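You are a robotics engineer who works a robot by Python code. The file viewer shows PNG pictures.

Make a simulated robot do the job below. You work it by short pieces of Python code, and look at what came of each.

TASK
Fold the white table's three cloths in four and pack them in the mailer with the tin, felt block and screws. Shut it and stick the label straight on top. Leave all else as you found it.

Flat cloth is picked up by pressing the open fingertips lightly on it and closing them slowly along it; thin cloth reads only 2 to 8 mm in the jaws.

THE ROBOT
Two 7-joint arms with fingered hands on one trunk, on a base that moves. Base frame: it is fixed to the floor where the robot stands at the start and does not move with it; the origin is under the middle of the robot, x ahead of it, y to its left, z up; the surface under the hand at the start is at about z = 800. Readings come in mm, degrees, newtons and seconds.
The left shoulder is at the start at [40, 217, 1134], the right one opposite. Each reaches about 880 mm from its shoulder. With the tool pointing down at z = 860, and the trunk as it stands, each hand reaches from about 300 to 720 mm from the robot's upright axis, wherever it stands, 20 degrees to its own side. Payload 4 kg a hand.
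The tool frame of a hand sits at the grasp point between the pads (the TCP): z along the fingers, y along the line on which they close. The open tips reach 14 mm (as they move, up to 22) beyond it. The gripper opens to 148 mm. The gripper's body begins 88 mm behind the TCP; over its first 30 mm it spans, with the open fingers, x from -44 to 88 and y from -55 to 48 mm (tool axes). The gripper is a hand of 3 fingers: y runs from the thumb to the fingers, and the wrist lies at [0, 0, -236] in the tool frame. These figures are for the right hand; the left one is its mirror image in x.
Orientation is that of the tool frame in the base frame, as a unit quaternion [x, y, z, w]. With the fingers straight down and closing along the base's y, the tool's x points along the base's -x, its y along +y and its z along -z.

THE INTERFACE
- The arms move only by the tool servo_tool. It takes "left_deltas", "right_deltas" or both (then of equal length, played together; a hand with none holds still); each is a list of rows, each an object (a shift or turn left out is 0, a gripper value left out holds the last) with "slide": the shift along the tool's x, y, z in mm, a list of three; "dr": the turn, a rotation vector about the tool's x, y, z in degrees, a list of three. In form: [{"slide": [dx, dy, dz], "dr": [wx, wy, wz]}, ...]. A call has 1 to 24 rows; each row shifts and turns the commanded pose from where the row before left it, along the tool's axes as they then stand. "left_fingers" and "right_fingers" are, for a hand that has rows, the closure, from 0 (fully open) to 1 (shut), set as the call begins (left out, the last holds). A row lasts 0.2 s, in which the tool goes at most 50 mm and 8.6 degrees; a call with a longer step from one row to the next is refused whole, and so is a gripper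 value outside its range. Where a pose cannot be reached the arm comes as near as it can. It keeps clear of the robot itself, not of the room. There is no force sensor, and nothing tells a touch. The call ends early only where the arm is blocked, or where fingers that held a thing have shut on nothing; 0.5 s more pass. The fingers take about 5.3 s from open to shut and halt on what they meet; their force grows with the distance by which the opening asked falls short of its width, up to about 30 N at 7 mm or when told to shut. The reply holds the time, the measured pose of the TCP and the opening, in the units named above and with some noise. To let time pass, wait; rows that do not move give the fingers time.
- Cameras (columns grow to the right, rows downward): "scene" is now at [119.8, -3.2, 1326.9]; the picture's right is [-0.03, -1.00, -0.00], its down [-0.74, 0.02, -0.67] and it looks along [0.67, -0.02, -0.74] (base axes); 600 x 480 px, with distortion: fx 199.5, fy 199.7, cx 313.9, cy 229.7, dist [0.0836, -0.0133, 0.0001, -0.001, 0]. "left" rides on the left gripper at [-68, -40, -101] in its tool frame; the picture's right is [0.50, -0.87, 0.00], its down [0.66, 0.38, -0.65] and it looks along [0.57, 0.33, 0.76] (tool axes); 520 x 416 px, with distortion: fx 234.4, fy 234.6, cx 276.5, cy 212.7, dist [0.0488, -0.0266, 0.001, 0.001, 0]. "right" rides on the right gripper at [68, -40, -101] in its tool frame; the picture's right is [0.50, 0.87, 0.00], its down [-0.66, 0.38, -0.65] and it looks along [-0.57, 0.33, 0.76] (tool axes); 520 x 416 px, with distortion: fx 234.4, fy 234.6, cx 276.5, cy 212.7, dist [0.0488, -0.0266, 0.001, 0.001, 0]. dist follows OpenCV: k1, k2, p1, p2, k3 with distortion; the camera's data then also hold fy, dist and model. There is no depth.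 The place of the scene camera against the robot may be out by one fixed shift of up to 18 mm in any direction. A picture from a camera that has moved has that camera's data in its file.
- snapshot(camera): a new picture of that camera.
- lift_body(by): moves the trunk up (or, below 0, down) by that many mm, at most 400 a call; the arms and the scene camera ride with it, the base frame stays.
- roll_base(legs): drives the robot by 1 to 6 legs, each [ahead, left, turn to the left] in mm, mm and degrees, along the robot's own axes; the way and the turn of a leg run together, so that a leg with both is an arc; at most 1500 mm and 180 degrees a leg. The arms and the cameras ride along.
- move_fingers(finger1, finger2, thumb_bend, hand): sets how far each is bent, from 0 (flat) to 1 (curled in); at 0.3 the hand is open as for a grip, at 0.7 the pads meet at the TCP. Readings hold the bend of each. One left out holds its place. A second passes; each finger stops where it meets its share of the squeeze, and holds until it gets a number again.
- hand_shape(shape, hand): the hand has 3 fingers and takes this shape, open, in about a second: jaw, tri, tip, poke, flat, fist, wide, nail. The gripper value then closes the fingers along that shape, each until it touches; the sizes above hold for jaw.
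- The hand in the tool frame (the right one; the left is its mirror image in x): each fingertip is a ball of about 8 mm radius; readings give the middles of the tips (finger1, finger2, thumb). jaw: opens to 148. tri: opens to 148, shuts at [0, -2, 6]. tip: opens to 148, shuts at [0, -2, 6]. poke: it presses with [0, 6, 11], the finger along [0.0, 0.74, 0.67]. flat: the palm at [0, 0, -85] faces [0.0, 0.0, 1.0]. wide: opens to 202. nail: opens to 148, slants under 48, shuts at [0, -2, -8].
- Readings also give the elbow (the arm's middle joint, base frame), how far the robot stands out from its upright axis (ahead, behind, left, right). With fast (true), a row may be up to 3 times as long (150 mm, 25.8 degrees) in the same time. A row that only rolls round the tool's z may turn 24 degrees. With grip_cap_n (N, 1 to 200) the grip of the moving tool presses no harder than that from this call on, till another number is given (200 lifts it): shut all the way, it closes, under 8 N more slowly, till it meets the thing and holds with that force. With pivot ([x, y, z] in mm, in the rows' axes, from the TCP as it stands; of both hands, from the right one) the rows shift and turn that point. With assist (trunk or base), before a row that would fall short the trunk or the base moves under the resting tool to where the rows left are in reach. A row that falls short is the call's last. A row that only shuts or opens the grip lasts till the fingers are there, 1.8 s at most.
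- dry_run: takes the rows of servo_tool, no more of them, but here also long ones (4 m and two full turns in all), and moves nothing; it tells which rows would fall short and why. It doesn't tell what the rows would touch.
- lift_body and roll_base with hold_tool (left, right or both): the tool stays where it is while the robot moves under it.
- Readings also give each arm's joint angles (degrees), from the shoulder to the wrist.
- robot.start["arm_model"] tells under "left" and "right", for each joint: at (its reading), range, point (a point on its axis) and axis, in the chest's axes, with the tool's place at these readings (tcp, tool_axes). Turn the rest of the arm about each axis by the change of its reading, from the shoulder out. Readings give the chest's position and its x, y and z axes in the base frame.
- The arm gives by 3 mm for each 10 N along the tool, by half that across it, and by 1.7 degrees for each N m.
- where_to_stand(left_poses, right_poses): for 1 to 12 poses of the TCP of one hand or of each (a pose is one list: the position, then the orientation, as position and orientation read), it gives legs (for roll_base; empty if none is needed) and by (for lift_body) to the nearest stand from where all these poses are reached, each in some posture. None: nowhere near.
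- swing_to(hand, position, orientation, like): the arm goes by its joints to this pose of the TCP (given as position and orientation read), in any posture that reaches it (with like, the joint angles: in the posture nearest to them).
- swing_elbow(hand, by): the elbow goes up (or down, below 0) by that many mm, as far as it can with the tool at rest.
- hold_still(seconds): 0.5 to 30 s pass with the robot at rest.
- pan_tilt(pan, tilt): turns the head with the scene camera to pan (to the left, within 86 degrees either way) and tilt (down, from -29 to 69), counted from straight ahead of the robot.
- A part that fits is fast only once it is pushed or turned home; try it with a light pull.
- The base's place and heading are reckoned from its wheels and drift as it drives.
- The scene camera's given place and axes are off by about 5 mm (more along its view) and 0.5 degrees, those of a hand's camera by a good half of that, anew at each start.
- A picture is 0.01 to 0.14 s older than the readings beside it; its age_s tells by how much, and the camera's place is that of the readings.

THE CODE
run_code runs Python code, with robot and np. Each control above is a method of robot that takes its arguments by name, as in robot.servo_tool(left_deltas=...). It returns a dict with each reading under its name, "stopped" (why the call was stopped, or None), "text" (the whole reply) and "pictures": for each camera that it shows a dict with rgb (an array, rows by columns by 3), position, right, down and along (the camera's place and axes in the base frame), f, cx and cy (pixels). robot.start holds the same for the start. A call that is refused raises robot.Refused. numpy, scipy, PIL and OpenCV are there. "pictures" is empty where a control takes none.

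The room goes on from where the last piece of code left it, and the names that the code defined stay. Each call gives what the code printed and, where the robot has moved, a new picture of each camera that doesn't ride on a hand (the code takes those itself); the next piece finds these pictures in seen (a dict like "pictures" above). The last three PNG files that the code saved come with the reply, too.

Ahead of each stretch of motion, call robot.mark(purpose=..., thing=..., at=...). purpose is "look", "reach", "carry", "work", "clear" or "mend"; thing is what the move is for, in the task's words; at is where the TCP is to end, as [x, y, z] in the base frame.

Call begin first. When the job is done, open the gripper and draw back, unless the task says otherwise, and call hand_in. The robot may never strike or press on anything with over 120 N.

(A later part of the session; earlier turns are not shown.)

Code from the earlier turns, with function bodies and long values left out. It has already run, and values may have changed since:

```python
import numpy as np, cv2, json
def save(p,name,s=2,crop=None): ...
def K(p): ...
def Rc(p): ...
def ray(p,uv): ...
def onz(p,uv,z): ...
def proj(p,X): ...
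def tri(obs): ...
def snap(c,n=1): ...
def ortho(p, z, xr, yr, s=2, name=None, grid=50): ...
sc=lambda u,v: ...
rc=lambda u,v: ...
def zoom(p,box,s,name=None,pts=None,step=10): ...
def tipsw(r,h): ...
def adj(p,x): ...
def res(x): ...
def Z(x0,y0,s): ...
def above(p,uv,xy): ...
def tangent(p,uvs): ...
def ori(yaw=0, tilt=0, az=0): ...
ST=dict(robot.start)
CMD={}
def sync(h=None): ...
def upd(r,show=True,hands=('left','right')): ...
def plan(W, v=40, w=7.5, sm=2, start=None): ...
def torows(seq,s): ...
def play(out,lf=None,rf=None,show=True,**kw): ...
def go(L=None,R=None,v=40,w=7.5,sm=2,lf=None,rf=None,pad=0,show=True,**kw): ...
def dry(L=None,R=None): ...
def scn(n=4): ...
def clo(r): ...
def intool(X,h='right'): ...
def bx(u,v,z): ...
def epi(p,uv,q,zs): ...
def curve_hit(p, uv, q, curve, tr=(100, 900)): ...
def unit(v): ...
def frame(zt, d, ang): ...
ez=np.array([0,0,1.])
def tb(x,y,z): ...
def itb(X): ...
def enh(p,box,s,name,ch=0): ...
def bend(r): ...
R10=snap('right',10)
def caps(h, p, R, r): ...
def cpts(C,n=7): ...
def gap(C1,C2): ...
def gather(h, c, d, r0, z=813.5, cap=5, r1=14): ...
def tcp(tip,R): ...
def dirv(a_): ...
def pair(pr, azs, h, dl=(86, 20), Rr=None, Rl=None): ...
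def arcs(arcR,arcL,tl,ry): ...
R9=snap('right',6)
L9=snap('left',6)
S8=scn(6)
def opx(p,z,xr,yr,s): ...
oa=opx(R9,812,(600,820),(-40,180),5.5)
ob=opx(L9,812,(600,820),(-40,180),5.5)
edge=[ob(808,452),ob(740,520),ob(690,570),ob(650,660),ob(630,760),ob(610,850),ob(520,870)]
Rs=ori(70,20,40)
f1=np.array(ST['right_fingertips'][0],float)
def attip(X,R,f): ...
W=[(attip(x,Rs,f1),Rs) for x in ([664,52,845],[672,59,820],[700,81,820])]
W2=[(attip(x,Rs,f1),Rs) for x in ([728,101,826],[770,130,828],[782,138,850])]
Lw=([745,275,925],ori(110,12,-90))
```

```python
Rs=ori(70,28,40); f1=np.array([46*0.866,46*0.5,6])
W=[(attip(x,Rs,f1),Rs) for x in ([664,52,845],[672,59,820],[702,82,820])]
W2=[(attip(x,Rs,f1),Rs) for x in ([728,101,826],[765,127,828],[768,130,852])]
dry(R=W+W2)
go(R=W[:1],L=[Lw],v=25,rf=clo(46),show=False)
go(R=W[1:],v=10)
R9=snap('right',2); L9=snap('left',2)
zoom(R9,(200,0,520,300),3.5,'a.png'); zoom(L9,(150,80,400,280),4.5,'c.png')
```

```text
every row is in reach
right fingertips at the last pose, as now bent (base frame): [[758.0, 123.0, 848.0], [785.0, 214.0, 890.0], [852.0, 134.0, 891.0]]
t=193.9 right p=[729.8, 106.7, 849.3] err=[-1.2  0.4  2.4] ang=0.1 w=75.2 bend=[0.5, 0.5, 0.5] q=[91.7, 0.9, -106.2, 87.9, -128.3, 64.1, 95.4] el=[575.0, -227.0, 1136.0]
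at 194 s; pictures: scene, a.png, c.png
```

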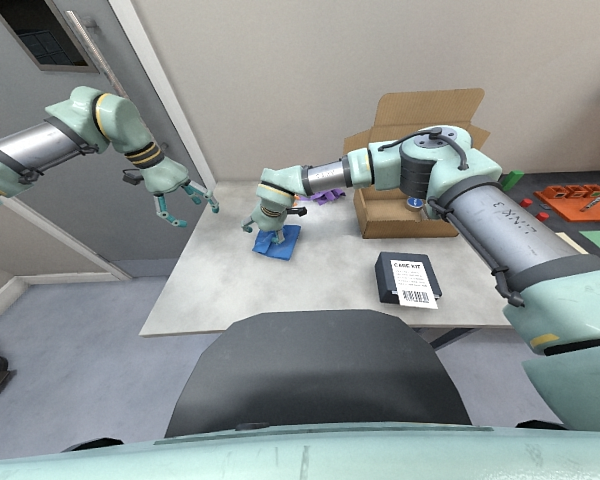

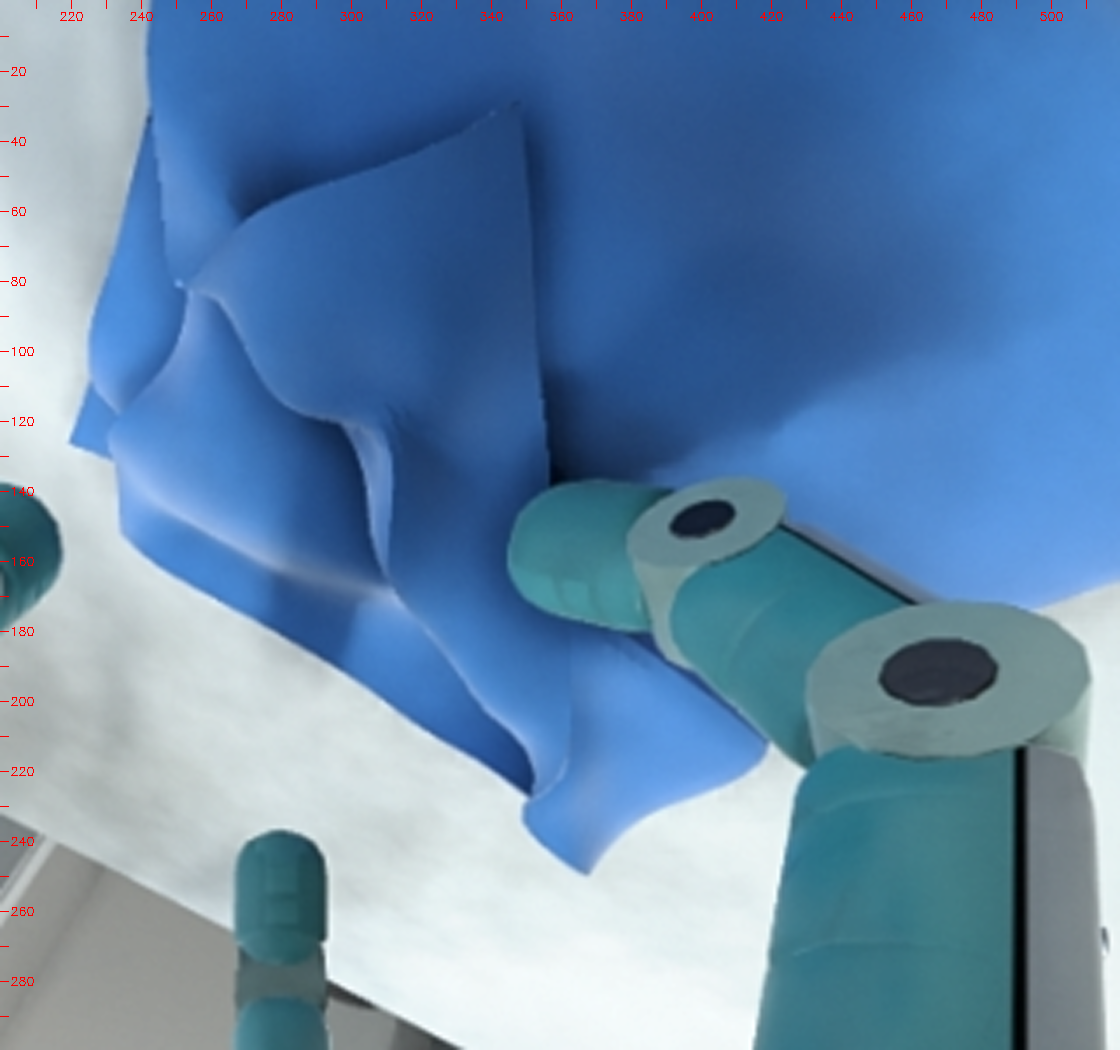

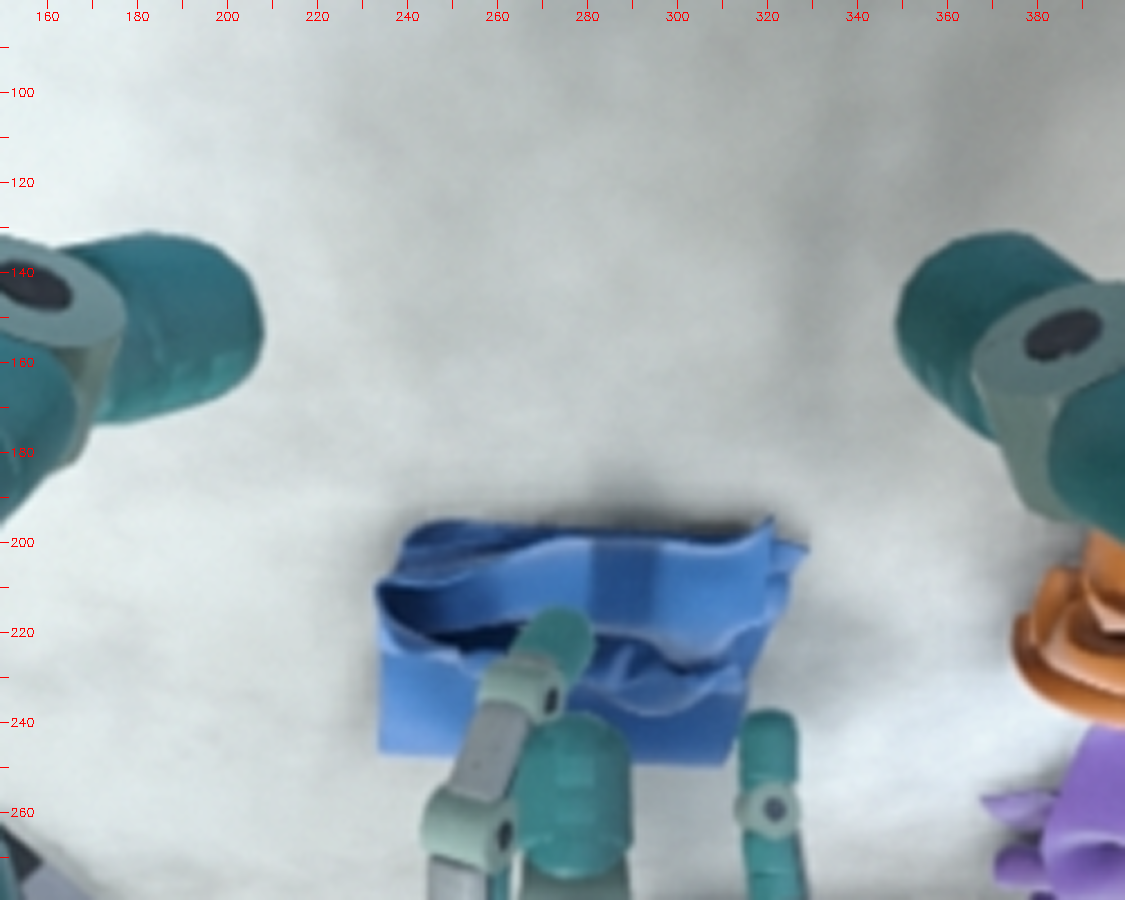

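```python
import inspect, time
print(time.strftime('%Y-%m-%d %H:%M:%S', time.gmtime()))
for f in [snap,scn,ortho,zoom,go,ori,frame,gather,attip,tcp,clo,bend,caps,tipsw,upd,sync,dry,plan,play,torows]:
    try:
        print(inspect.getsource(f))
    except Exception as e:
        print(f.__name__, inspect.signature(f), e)
pr=snap('right','r_now'); pl=snap('left','l_now'); ps=scn('s_now')
print(CMD)
```

```text
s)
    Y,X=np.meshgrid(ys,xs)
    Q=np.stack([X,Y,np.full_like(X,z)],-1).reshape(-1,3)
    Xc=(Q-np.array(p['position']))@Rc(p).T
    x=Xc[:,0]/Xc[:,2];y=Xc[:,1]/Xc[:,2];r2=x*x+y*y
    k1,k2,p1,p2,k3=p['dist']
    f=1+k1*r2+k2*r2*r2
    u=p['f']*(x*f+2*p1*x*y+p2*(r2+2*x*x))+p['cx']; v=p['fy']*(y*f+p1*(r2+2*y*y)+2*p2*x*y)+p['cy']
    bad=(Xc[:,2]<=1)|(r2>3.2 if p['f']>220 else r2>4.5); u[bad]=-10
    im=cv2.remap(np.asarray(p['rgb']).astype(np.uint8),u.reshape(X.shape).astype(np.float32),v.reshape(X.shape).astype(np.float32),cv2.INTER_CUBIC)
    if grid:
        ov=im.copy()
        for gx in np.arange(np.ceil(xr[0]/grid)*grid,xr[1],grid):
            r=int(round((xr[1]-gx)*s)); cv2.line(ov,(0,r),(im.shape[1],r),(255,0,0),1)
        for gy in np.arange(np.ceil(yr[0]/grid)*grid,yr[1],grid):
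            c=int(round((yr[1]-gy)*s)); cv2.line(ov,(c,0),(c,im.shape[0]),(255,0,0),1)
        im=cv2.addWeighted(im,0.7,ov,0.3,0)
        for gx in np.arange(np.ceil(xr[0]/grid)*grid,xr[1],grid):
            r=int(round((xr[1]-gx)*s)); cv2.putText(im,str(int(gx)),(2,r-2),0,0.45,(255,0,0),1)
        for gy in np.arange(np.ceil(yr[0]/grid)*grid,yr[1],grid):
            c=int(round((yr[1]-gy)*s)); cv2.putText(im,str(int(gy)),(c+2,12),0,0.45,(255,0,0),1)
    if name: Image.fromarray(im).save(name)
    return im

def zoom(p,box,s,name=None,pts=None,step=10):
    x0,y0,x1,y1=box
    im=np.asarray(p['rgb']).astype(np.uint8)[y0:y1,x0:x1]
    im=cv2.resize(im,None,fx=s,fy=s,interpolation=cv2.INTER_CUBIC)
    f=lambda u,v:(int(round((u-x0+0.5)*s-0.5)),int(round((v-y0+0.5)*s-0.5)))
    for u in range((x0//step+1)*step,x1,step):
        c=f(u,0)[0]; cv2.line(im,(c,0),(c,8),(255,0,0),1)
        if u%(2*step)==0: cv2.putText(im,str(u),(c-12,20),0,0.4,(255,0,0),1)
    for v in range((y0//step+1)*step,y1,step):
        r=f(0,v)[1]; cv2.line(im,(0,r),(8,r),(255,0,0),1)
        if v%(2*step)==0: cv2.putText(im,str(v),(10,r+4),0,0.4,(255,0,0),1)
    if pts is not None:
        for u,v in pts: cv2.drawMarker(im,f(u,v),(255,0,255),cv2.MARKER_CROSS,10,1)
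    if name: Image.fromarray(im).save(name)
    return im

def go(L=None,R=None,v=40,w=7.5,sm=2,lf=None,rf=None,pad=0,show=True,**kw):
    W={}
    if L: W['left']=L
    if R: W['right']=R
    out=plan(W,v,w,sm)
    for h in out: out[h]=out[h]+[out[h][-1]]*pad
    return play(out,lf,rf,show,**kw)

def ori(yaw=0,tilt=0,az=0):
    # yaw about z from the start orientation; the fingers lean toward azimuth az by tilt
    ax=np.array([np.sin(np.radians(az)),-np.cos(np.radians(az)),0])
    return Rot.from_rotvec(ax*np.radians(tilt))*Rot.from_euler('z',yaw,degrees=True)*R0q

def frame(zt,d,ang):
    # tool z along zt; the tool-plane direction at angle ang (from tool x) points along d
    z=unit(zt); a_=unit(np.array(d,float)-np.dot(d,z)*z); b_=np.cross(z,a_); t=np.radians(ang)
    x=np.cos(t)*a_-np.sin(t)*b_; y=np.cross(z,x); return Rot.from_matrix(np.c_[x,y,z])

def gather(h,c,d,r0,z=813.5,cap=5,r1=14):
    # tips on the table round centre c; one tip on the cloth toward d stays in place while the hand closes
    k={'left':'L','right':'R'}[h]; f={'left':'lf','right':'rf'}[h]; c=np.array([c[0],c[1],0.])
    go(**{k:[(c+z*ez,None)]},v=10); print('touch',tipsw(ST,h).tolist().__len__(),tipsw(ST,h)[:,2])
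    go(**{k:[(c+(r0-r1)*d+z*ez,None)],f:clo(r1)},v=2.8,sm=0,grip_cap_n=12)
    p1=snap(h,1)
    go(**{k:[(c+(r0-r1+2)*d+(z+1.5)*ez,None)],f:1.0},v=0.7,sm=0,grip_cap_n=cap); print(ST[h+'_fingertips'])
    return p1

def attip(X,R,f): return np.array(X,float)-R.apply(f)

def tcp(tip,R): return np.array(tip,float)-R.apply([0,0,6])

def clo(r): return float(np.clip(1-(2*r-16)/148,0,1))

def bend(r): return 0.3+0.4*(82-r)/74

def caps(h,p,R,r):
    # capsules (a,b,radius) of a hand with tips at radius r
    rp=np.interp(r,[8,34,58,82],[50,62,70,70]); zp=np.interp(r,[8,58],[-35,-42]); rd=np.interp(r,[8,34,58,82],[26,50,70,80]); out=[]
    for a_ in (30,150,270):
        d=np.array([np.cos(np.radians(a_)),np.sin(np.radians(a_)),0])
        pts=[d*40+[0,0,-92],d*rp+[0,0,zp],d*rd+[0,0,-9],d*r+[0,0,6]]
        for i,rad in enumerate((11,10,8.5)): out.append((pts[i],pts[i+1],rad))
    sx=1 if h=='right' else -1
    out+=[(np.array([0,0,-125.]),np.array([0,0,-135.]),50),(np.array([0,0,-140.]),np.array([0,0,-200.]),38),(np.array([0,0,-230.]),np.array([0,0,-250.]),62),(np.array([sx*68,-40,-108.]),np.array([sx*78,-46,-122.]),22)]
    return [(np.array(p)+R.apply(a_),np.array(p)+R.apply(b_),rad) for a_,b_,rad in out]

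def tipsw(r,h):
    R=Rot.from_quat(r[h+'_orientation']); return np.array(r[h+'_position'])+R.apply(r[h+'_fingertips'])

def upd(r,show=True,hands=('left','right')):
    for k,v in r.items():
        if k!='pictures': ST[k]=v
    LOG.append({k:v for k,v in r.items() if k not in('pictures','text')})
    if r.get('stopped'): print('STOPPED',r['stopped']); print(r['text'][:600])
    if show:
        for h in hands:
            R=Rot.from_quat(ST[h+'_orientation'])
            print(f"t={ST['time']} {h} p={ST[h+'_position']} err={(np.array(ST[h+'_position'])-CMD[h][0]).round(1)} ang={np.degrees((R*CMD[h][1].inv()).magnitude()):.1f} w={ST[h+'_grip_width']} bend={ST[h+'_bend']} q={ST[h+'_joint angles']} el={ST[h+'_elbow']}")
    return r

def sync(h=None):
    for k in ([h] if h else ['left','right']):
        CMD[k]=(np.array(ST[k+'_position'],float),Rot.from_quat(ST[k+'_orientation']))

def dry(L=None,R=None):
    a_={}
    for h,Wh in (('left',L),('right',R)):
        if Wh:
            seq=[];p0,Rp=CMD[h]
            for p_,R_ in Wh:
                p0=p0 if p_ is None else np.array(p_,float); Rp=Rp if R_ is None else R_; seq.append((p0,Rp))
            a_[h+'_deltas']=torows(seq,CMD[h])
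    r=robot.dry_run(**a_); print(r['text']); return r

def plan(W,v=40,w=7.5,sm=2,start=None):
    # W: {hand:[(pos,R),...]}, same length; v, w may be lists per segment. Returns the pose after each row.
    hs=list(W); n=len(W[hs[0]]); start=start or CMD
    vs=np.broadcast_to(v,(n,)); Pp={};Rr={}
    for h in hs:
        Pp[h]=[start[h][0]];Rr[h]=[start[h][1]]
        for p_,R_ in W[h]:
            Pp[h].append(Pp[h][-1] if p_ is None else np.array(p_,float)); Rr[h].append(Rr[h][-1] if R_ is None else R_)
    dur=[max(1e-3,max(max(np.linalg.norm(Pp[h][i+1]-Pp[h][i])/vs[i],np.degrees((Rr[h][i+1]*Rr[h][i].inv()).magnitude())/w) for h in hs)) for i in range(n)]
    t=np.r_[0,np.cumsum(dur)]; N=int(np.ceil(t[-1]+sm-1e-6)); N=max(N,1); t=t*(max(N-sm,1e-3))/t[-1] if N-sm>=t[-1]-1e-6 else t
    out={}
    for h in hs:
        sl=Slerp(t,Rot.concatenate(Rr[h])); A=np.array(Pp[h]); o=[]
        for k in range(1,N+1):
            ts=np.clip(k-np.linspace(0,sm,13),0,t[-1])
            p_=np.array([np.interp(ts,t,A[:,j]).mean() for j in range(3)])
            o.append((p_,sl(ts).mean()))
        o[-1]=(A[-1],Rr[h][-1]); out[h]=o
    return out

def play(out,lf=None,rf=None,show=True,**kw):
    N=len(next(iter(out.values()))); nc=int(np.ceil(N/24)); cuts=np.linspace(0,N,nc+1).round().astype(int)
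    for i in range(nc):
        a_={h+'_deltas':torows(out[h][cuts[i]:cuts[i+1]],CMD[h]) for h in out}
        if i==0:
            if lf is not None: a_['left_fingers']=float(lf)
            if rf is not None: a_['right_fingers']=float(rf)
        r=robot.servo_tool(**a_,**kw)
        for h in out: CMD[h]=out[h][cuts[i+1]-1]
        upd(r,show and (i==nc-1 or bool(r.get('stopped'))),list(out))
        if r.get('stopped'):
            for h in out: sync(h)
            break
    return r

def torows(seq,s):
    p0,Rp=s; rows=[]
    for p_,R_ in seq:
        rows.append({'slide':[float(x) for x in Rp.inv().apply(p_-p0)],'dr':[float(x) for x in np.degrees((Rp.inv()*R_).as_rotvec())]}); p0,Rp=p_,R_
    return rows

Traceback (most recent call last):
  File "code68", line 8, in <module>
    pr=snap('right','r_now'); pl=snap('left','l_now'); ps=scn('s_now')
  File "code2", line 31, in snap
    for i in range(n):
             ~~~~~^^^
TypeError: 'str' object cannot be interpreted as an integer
at 194 s; pictures: none, as the robot has not moved
```

```python
pr=snap('right',4); pl=snap('left',4); ps=scn(4)
zoom(pr,(0,0,520,416),2,'a.png',step=20); zoom(pl,(0,0,520,416),2,'b.png',step=20); zoom(ps,(100,60,520,400),3,'c.png',step=20)
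print(CMD, tipsw(ST,'right'))
```

```text
(p, z, xr, yr, s=2, name=None, grid=50)
{'left': (array([745., 275., 925.]), Rotation.from_matrix(array([[ 0.3, -0.9,  0. ],
                            [-0.9, -0.3, -0.2],
                            [ 0.2,  0.1, -1. ]]))), 'right': (array([731. , 106.3, 846.9]), Rotation.from_matrix(array([[-0.3, -0.9,  0.4],
                            [-0.9,  0.4,  0.3],
                            [-0.4, -0.2, -0.9]])))} [[701.2  83.  822.6]
 [721.1 150.9 855.3]
 [773.3  92.  855.5]]
at 194 s; pictures: a.png, b.png, c.png
```

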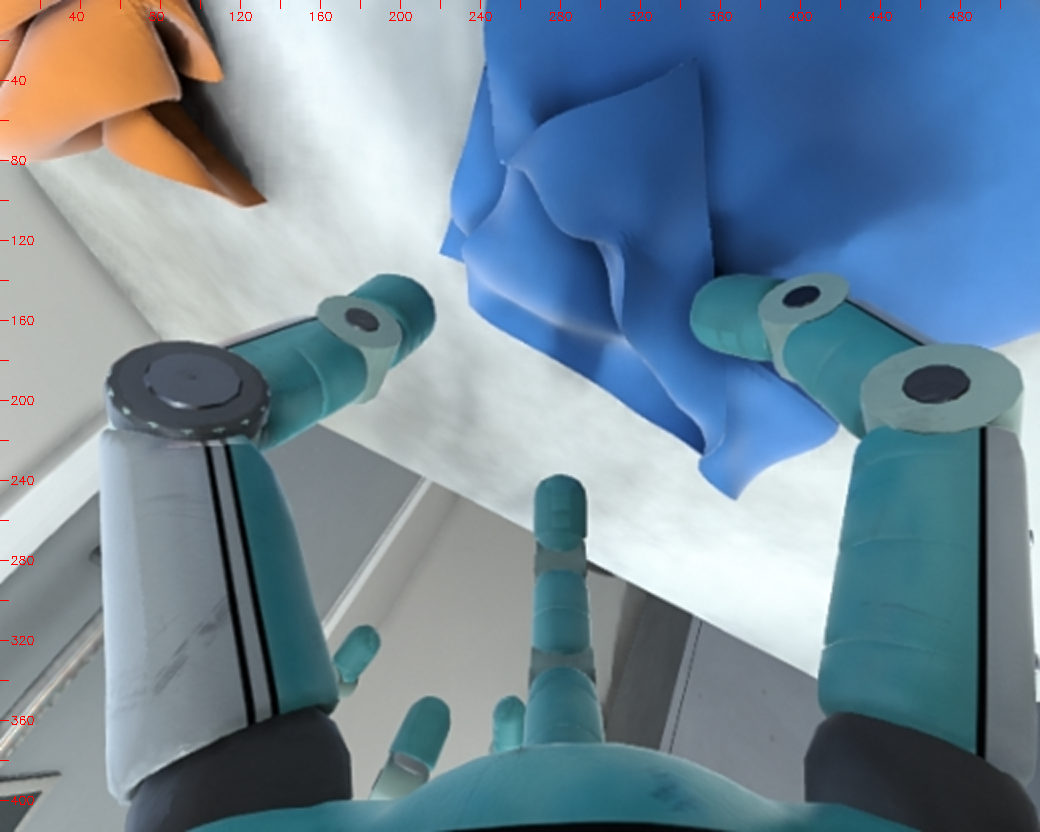

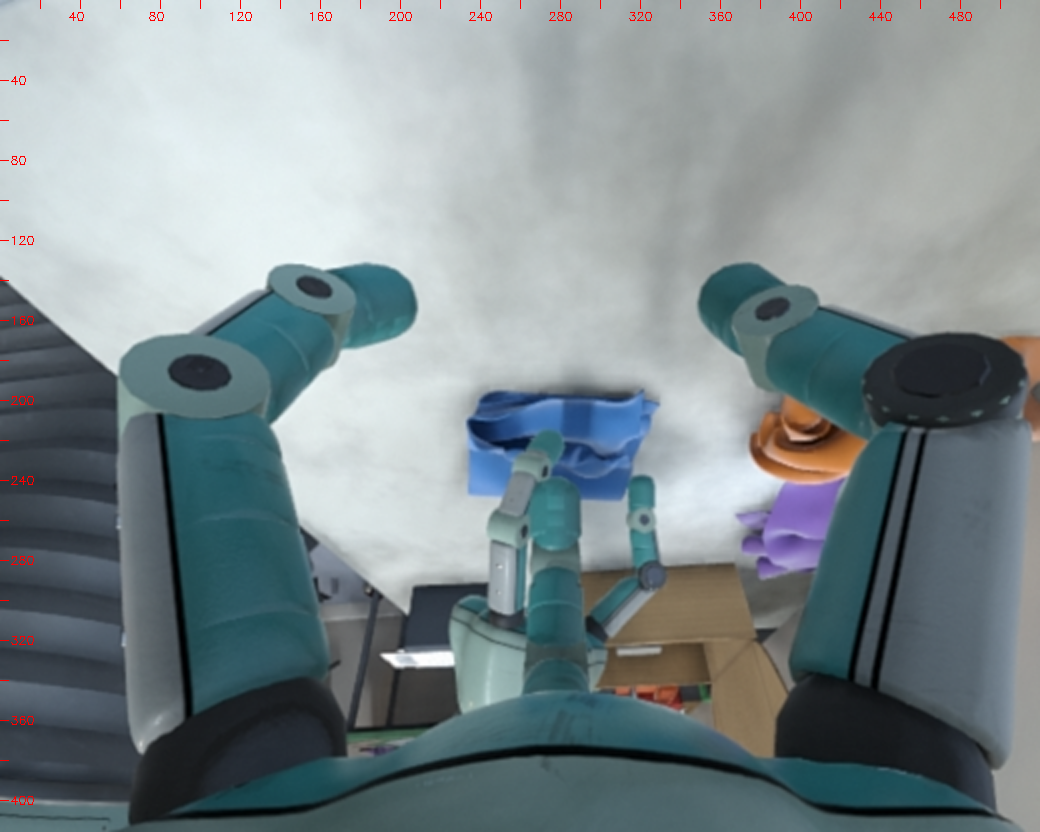

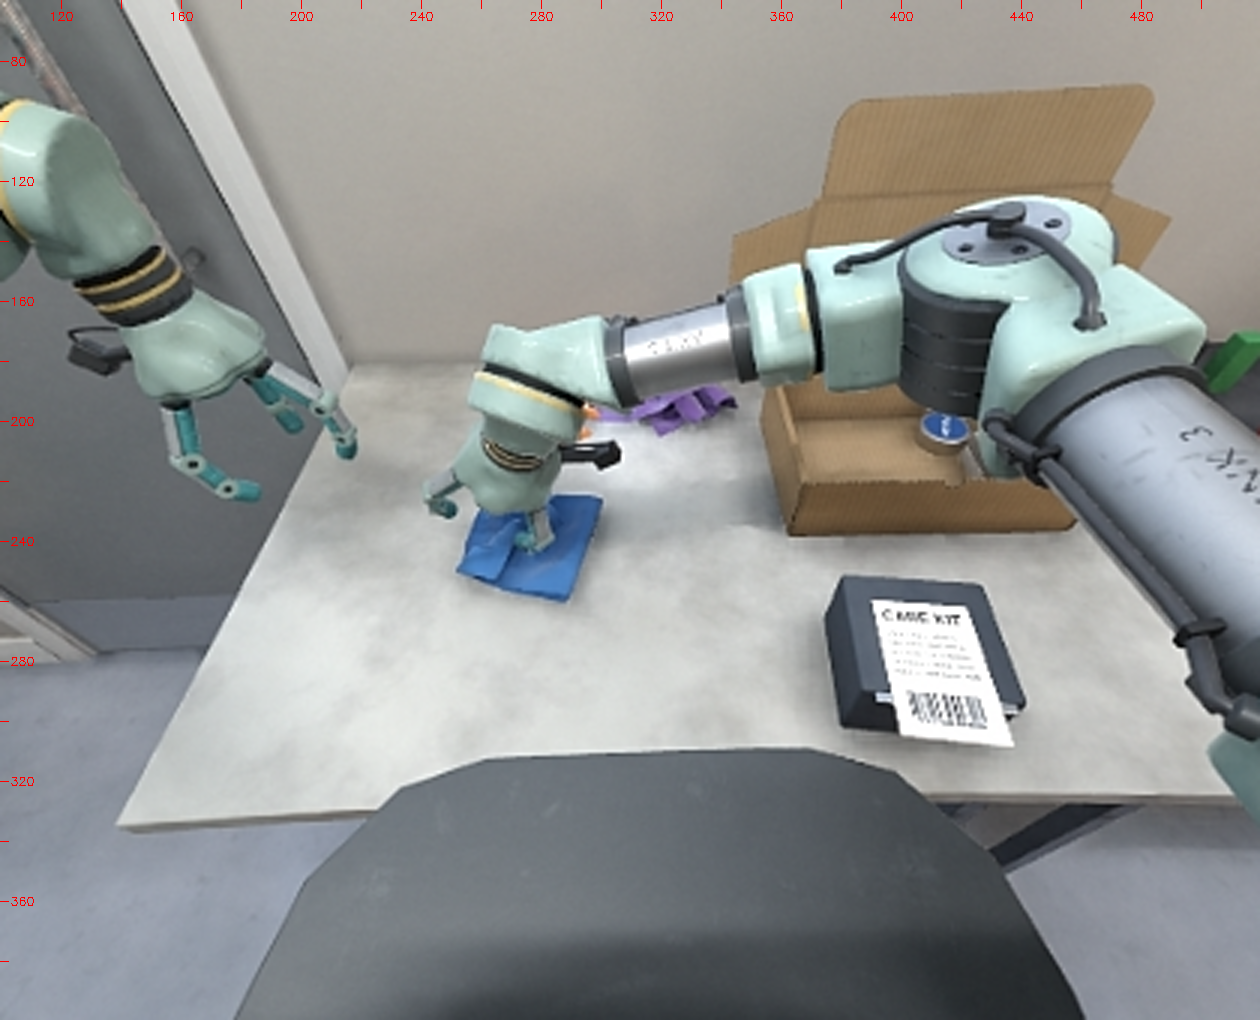

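```python
ortho(pr,815,(610,830),(-30,190),4.5,'a.png',grid=20); zoom(pl,(220,180,350,270),8,'b.png',step=10); zoom(pr,(210,10,440,260),4,'c.png',step=10)
print(pr['position'],pl['position'], ST['right_joint angles'], ST['right_elbow'])
```

```text
[710.2   1.  919.1] [ 757.8  374.6 1010.9] [91.7, 0.9, -106.2, 87.9, -128.3, 64.1, 95.4] [575.0, -227.0, 1136.0]
at 194 s; pictures: a.png, b.png, c.png
```

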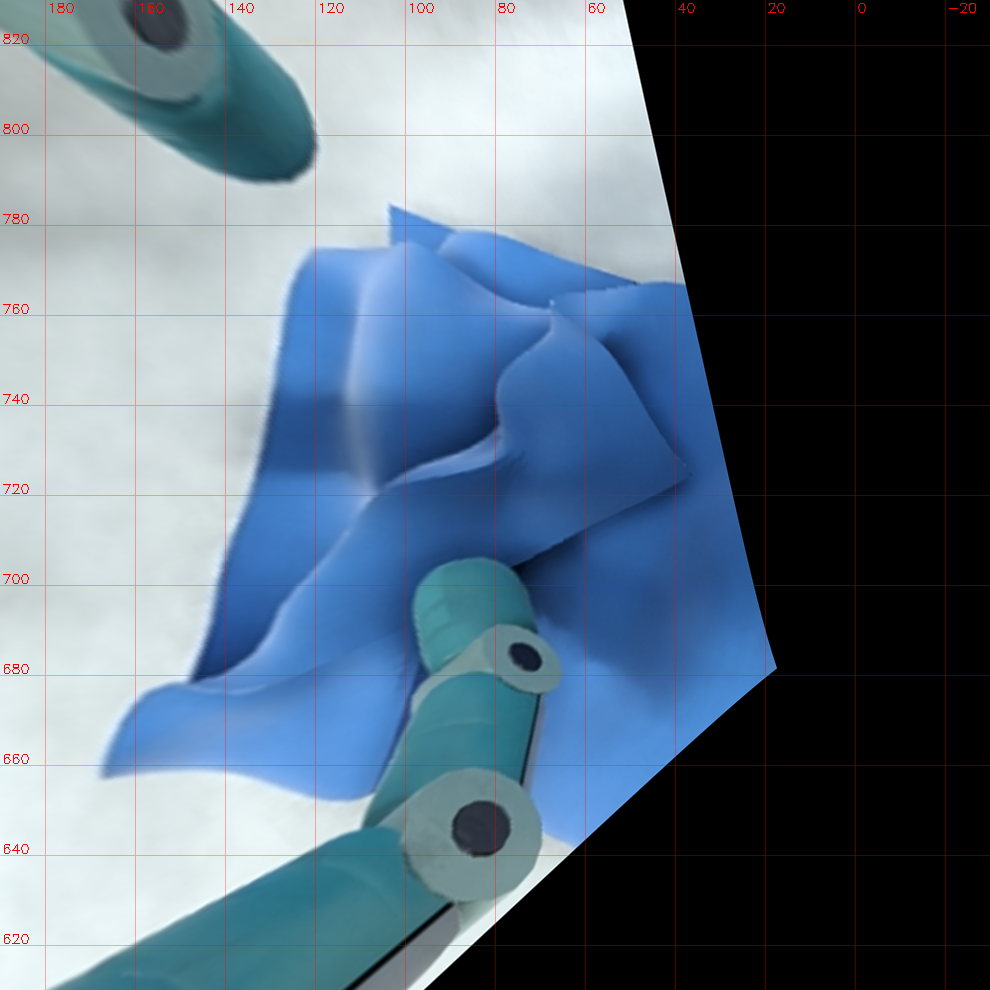

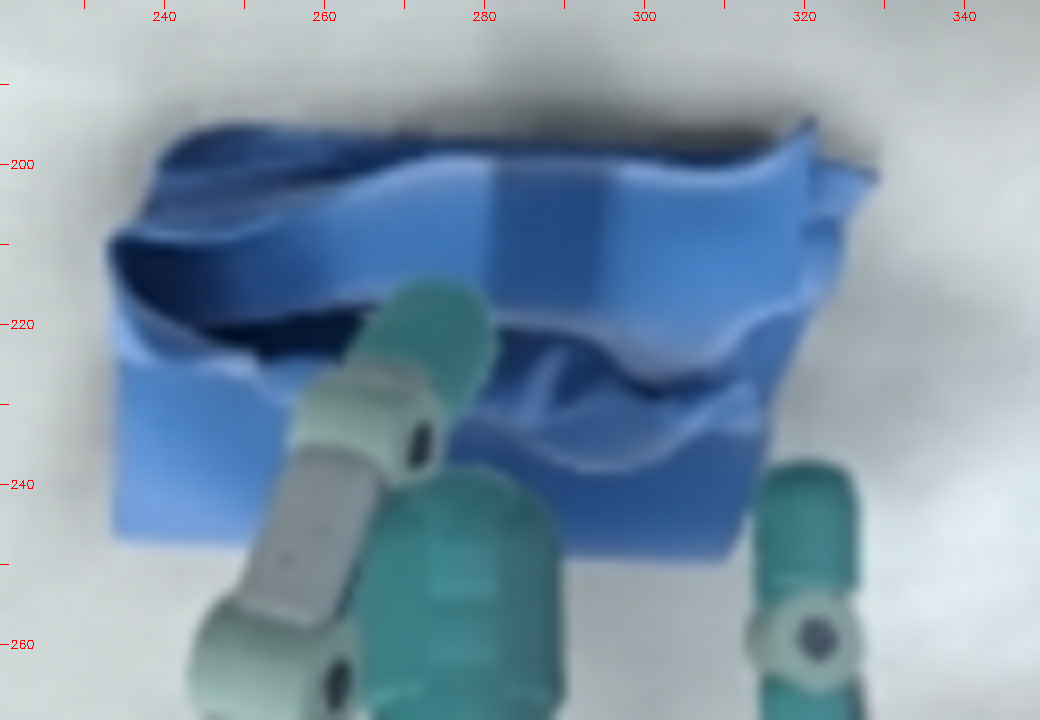

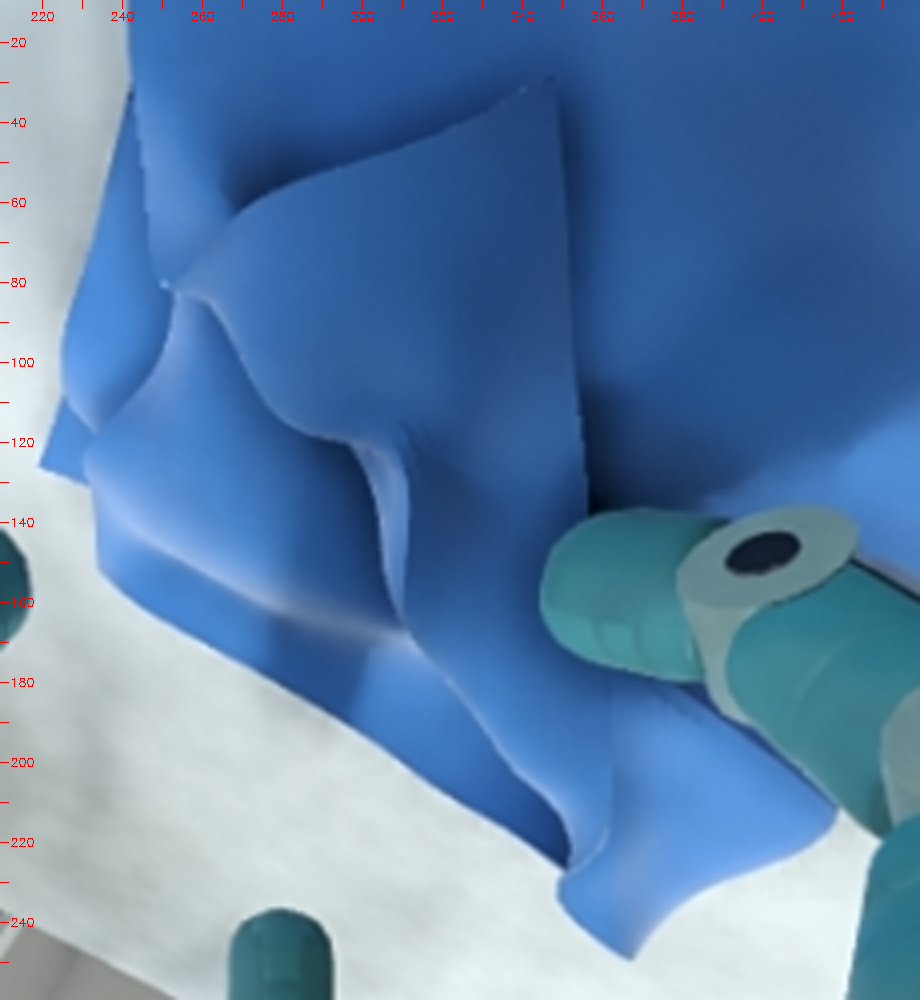

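```python
pics={k:v for k,v in globals().items() if isinstance(v,dict) and 'rgb' in v}
for k,v in pics.items(): print(k,np.round(v['position']),np.round(v['along'],2),v['rgb'].shape)
pts=proj(pr,np.array([[698,69,816],[680,98,830],[733,35,810],[701.2,83,822.6],[701.2,83,814.6]]))
print(pts)
zoom(pr,(300,10,440,260),4,'c.png',pts=pts,step=10)
```

```text
S0 [ 120.   -3. 1327.] [ 0.7 -0.  -0.7] (480, 600, 3)
R0 [ 347. -218. 1034.] [ 0.6  0.3 -0.8] (416, 520, 3)
L0 [ 578.  107. 1093.] [-0.6  0.3 -0.8] (416, 520, 3)
S0c [ 111.    6. 1313.] [ 0.7 -0.  -0.8] (480, 600, 3)
S1 [ 294.   -8. 1313.] [ 0.7 -0.1 -0.8] (480, 600, 3)
R1 [ 514. -247. 1034.] [ 0.6  0.3 -0.8] (416, 520, 3)
L1 [ 766.   62. 1093.] [-0.6  0.4 -0.8] (416, 520, 3)
R2 [ 461. -427.  996.] [ 0.6  0.2 -0.8] (416, 520, 3)
S2 [ 294.   -9. 1313.] [ 0.7 -0.1 -0.8] (480, 600, 3)
R3 [ 831. -413. 1026.] [-0.6 -0.3 -0.8] (416, 520, 3)
S3 [ 295.   -9. 1311.] [ 0.7 -0.1 -0.8] (480, 600, 3)
R4 [681. -13. 981.] [-0.7  0.  -0.8] (416, 520, 3)
L4 [ 669.  247. 1068.] [ 0.6 -0.2 -0.8] (416, 520, 3)
S4 [ 295.   -6. 1315.] [ 0.7 -0.1 -0.8] (480, 600, 3)
R5 [ 831. -408.  941.] [-0.6 -0.3 -0.8] (416, 520, 3)
R6 [ 801. -131.  977.] [-0.2  0.7 -0.7] (416, 520, 3)
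S6 [ 295.   -7. 1316.] [ 0.7 -0.1 -0.8] (480, 600, 3)
R7 [ 769. -489.  920.] [ 0.5  0.5 -0.7] (416, 520, 3)
L5 [ 669.  246. 1069.] [ 0.6 -0.2 -0.8] (416, 520, 3)
S5 [ 295.   -8. 1315.] [ 0.7 -0.1 -0.8] (480, 600, 3)
L6 [770. 273. 978.] [ 0.7 -0.1 -0.7] (416, 520, 3)
R8 [ 582. -119.  944.] [ 0.5  0.8 -0.1] (416, 520, 3)
L7 [784. 278. 918.] [ 0.7 -0.1 -0.8] (416, 520, 3)
L8 [ 742.  262. 1238.] [-0.5 -0.4 -0.8] (416, 520, 3)
S7 [ 294.   -7. 1316.] [ 0.7 -0.1 -0.8] (480, 600, 3)
S8 [ 295.   -5. 1312.] [ 0.7 -0.1 -0.8] (480, 600, 3)
R9 [710.   1. 919.] [ 0.1  0.8 -0.5] (416, 520, 3)
L9 [ 758.  375. 1011.] [-0.1 -0.8 -0.6] (416, 520, 3)
pl [ 758.  375. 1011.] [-0.1 -0.8 -0.6] (416, 520, 3)
pr [710.   1. 919.] [ 0.1  0.8 -0.5] (416, 520, 3)
L10 [724. 299. 919.] [ 0.1 -0.7 -0.8] (416, 520, 3)
R10 [636. -52. 959.] [ 0.4  0.5 -0.7] (416, 520, 3)
p1 [770.  60. 918.] [-0.6 -0.3 -0.8] (416, 520, 3)
ps [ 295.   -5. 1313.] [ 0.7 -0.1 -0.8] (480, 600, 3)
[[375.3 131.3]
 [377.2 204. ]
 [330.8  12.4]
 [353.2 159.7]
 [357.  149.8]]
at 194 s; pictures: c.png
```

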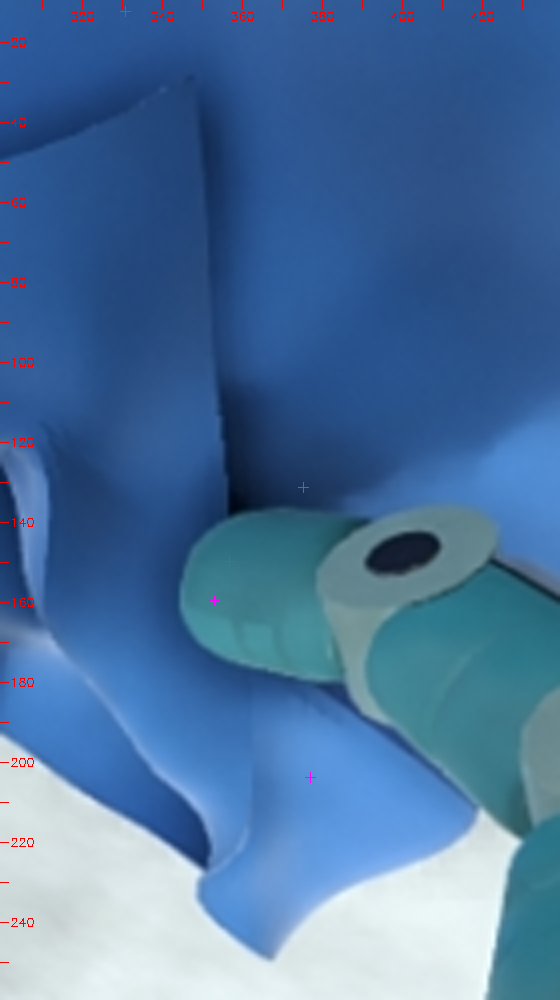

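```python
ortho(R10,812,(610,830),(-30,190),4.5,'a.png',grid=20)
c=proj(R10,np.array([[715,80,812]]))[0]; print(c)
zoom(R10,(int(c[0]-130),int(c[1]-120),int(c[0]+150),int(c[1]+110)),4,'b.png',step=10)
ortho(ps,810,(610,830),(-30,190),4.5,'c.png',grid=20)
```

```text
[299.1 224.2]
at 194 s; pictures: a.png, b.png, c.png
```

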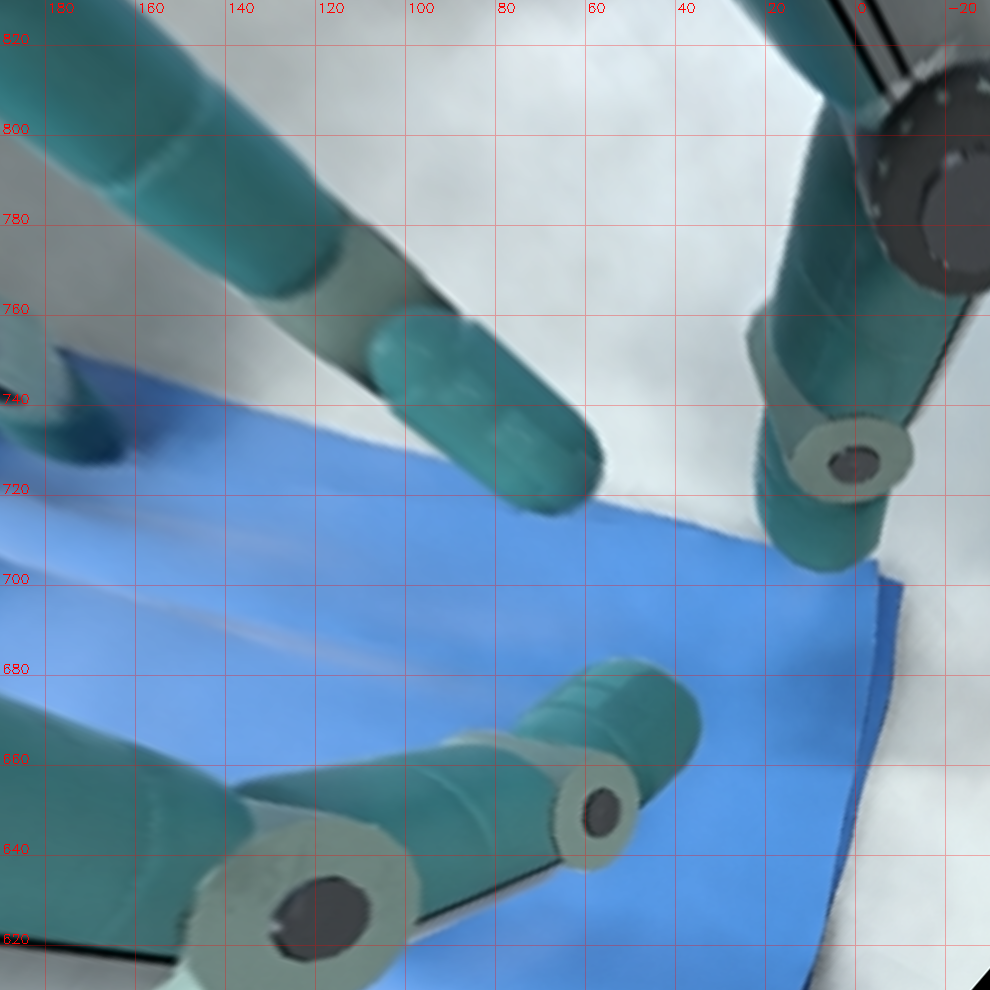

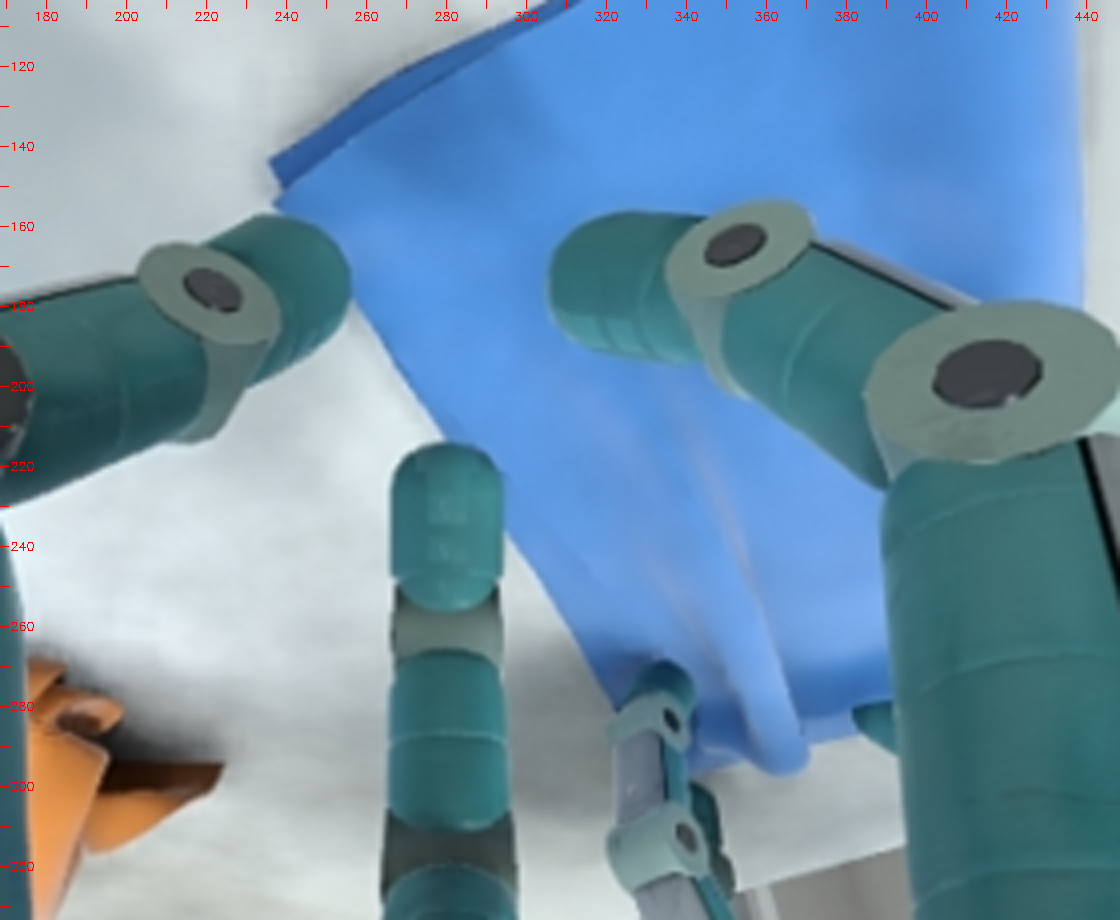

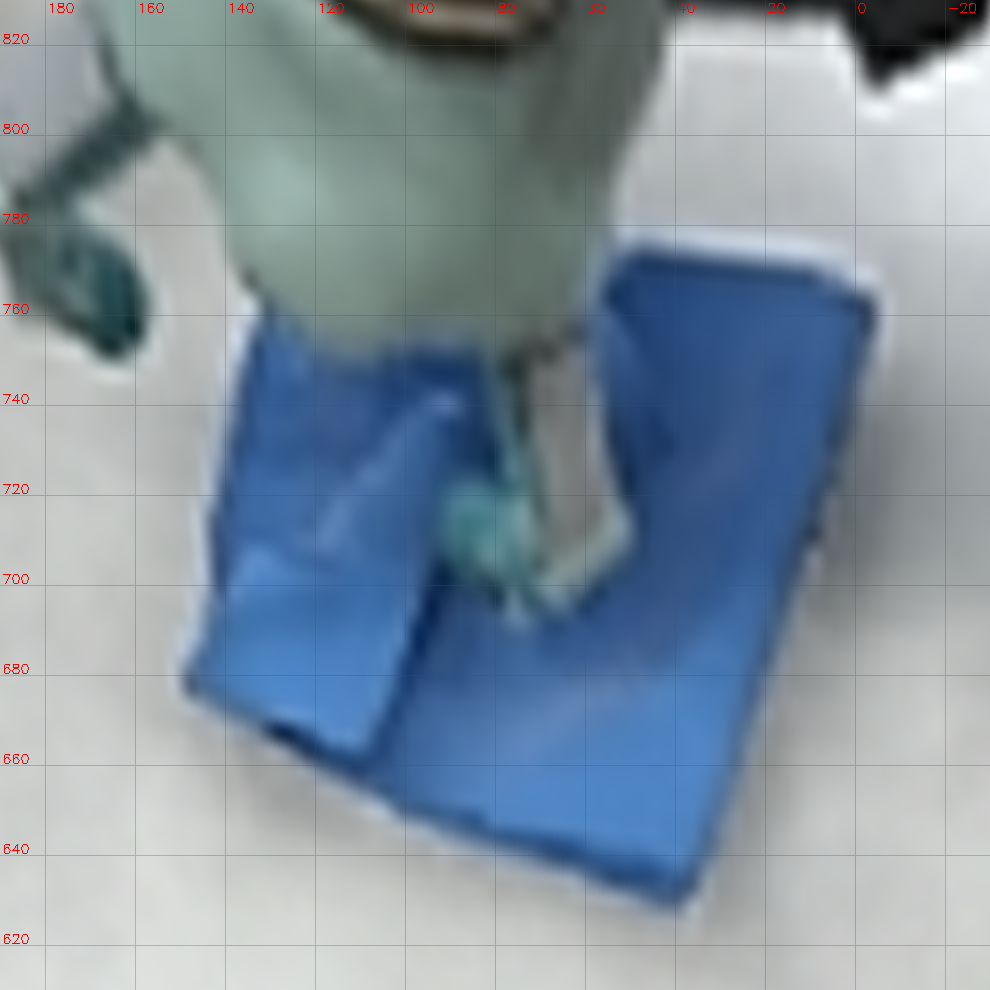

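```python
a2=dirv(72); a1=dirv(-18)
em=np.array([694,14.5,0]); c=em+6*a2
Rg=ori(162)
W=[((722,92,868),None),(c+858*ez,Rg)]
r_=dry(R=W+[(c+813*ez,None),(c+980*ez,None),(bx(0,110,1010),ori(176)),(bx(0,110,925),ori(176)),(bx(0,-10,830),ori(176,32,80))])
robot.mark(purpose='reach',thing='blue cloth',at=[float(c[0]),float(c[1]),813])
go(R=W,v=[22,30],w=8,rf=clo(34))
pr=snap('right',4); pl=snap('left',4); ps=scn(4); RA,LA=pr,pl
ortho(pr,808,(600,820),(-50,170),4.5,'a.png',grid=20); zoom(pr,(0,0,520,416),2,'b.png',step=20); zoom(pl,(220,180,350,270),8,'c.png',step=10)
print(tipsw(ST,'right'))
```

```text
every row is in reach
right fingertips at the last pose, as now bent (base frame): [[821.0, -390.0, 818.0], [743.0, -383.0, 813.0], [785.0, -328.0, 852.0]]
t=197.4 right p=[694.9, 20.9, 860.3] err=[-1.   0.7  2.3] ang=0.2 w=50.8 bend=[0.56, 0.56, 0.56] q=[101.9, -1.3, -116.0, 78.1, -94.7, 79.7, -25.6] el=[569.0, -214.0, 1196.0]
[[717.8  -4.4 854.6]
 [662.7  13.4 854.6]
 [705.9  52.7 854.5]]
at 197 s; pictures: scene, a.png, b.png, c.png
```

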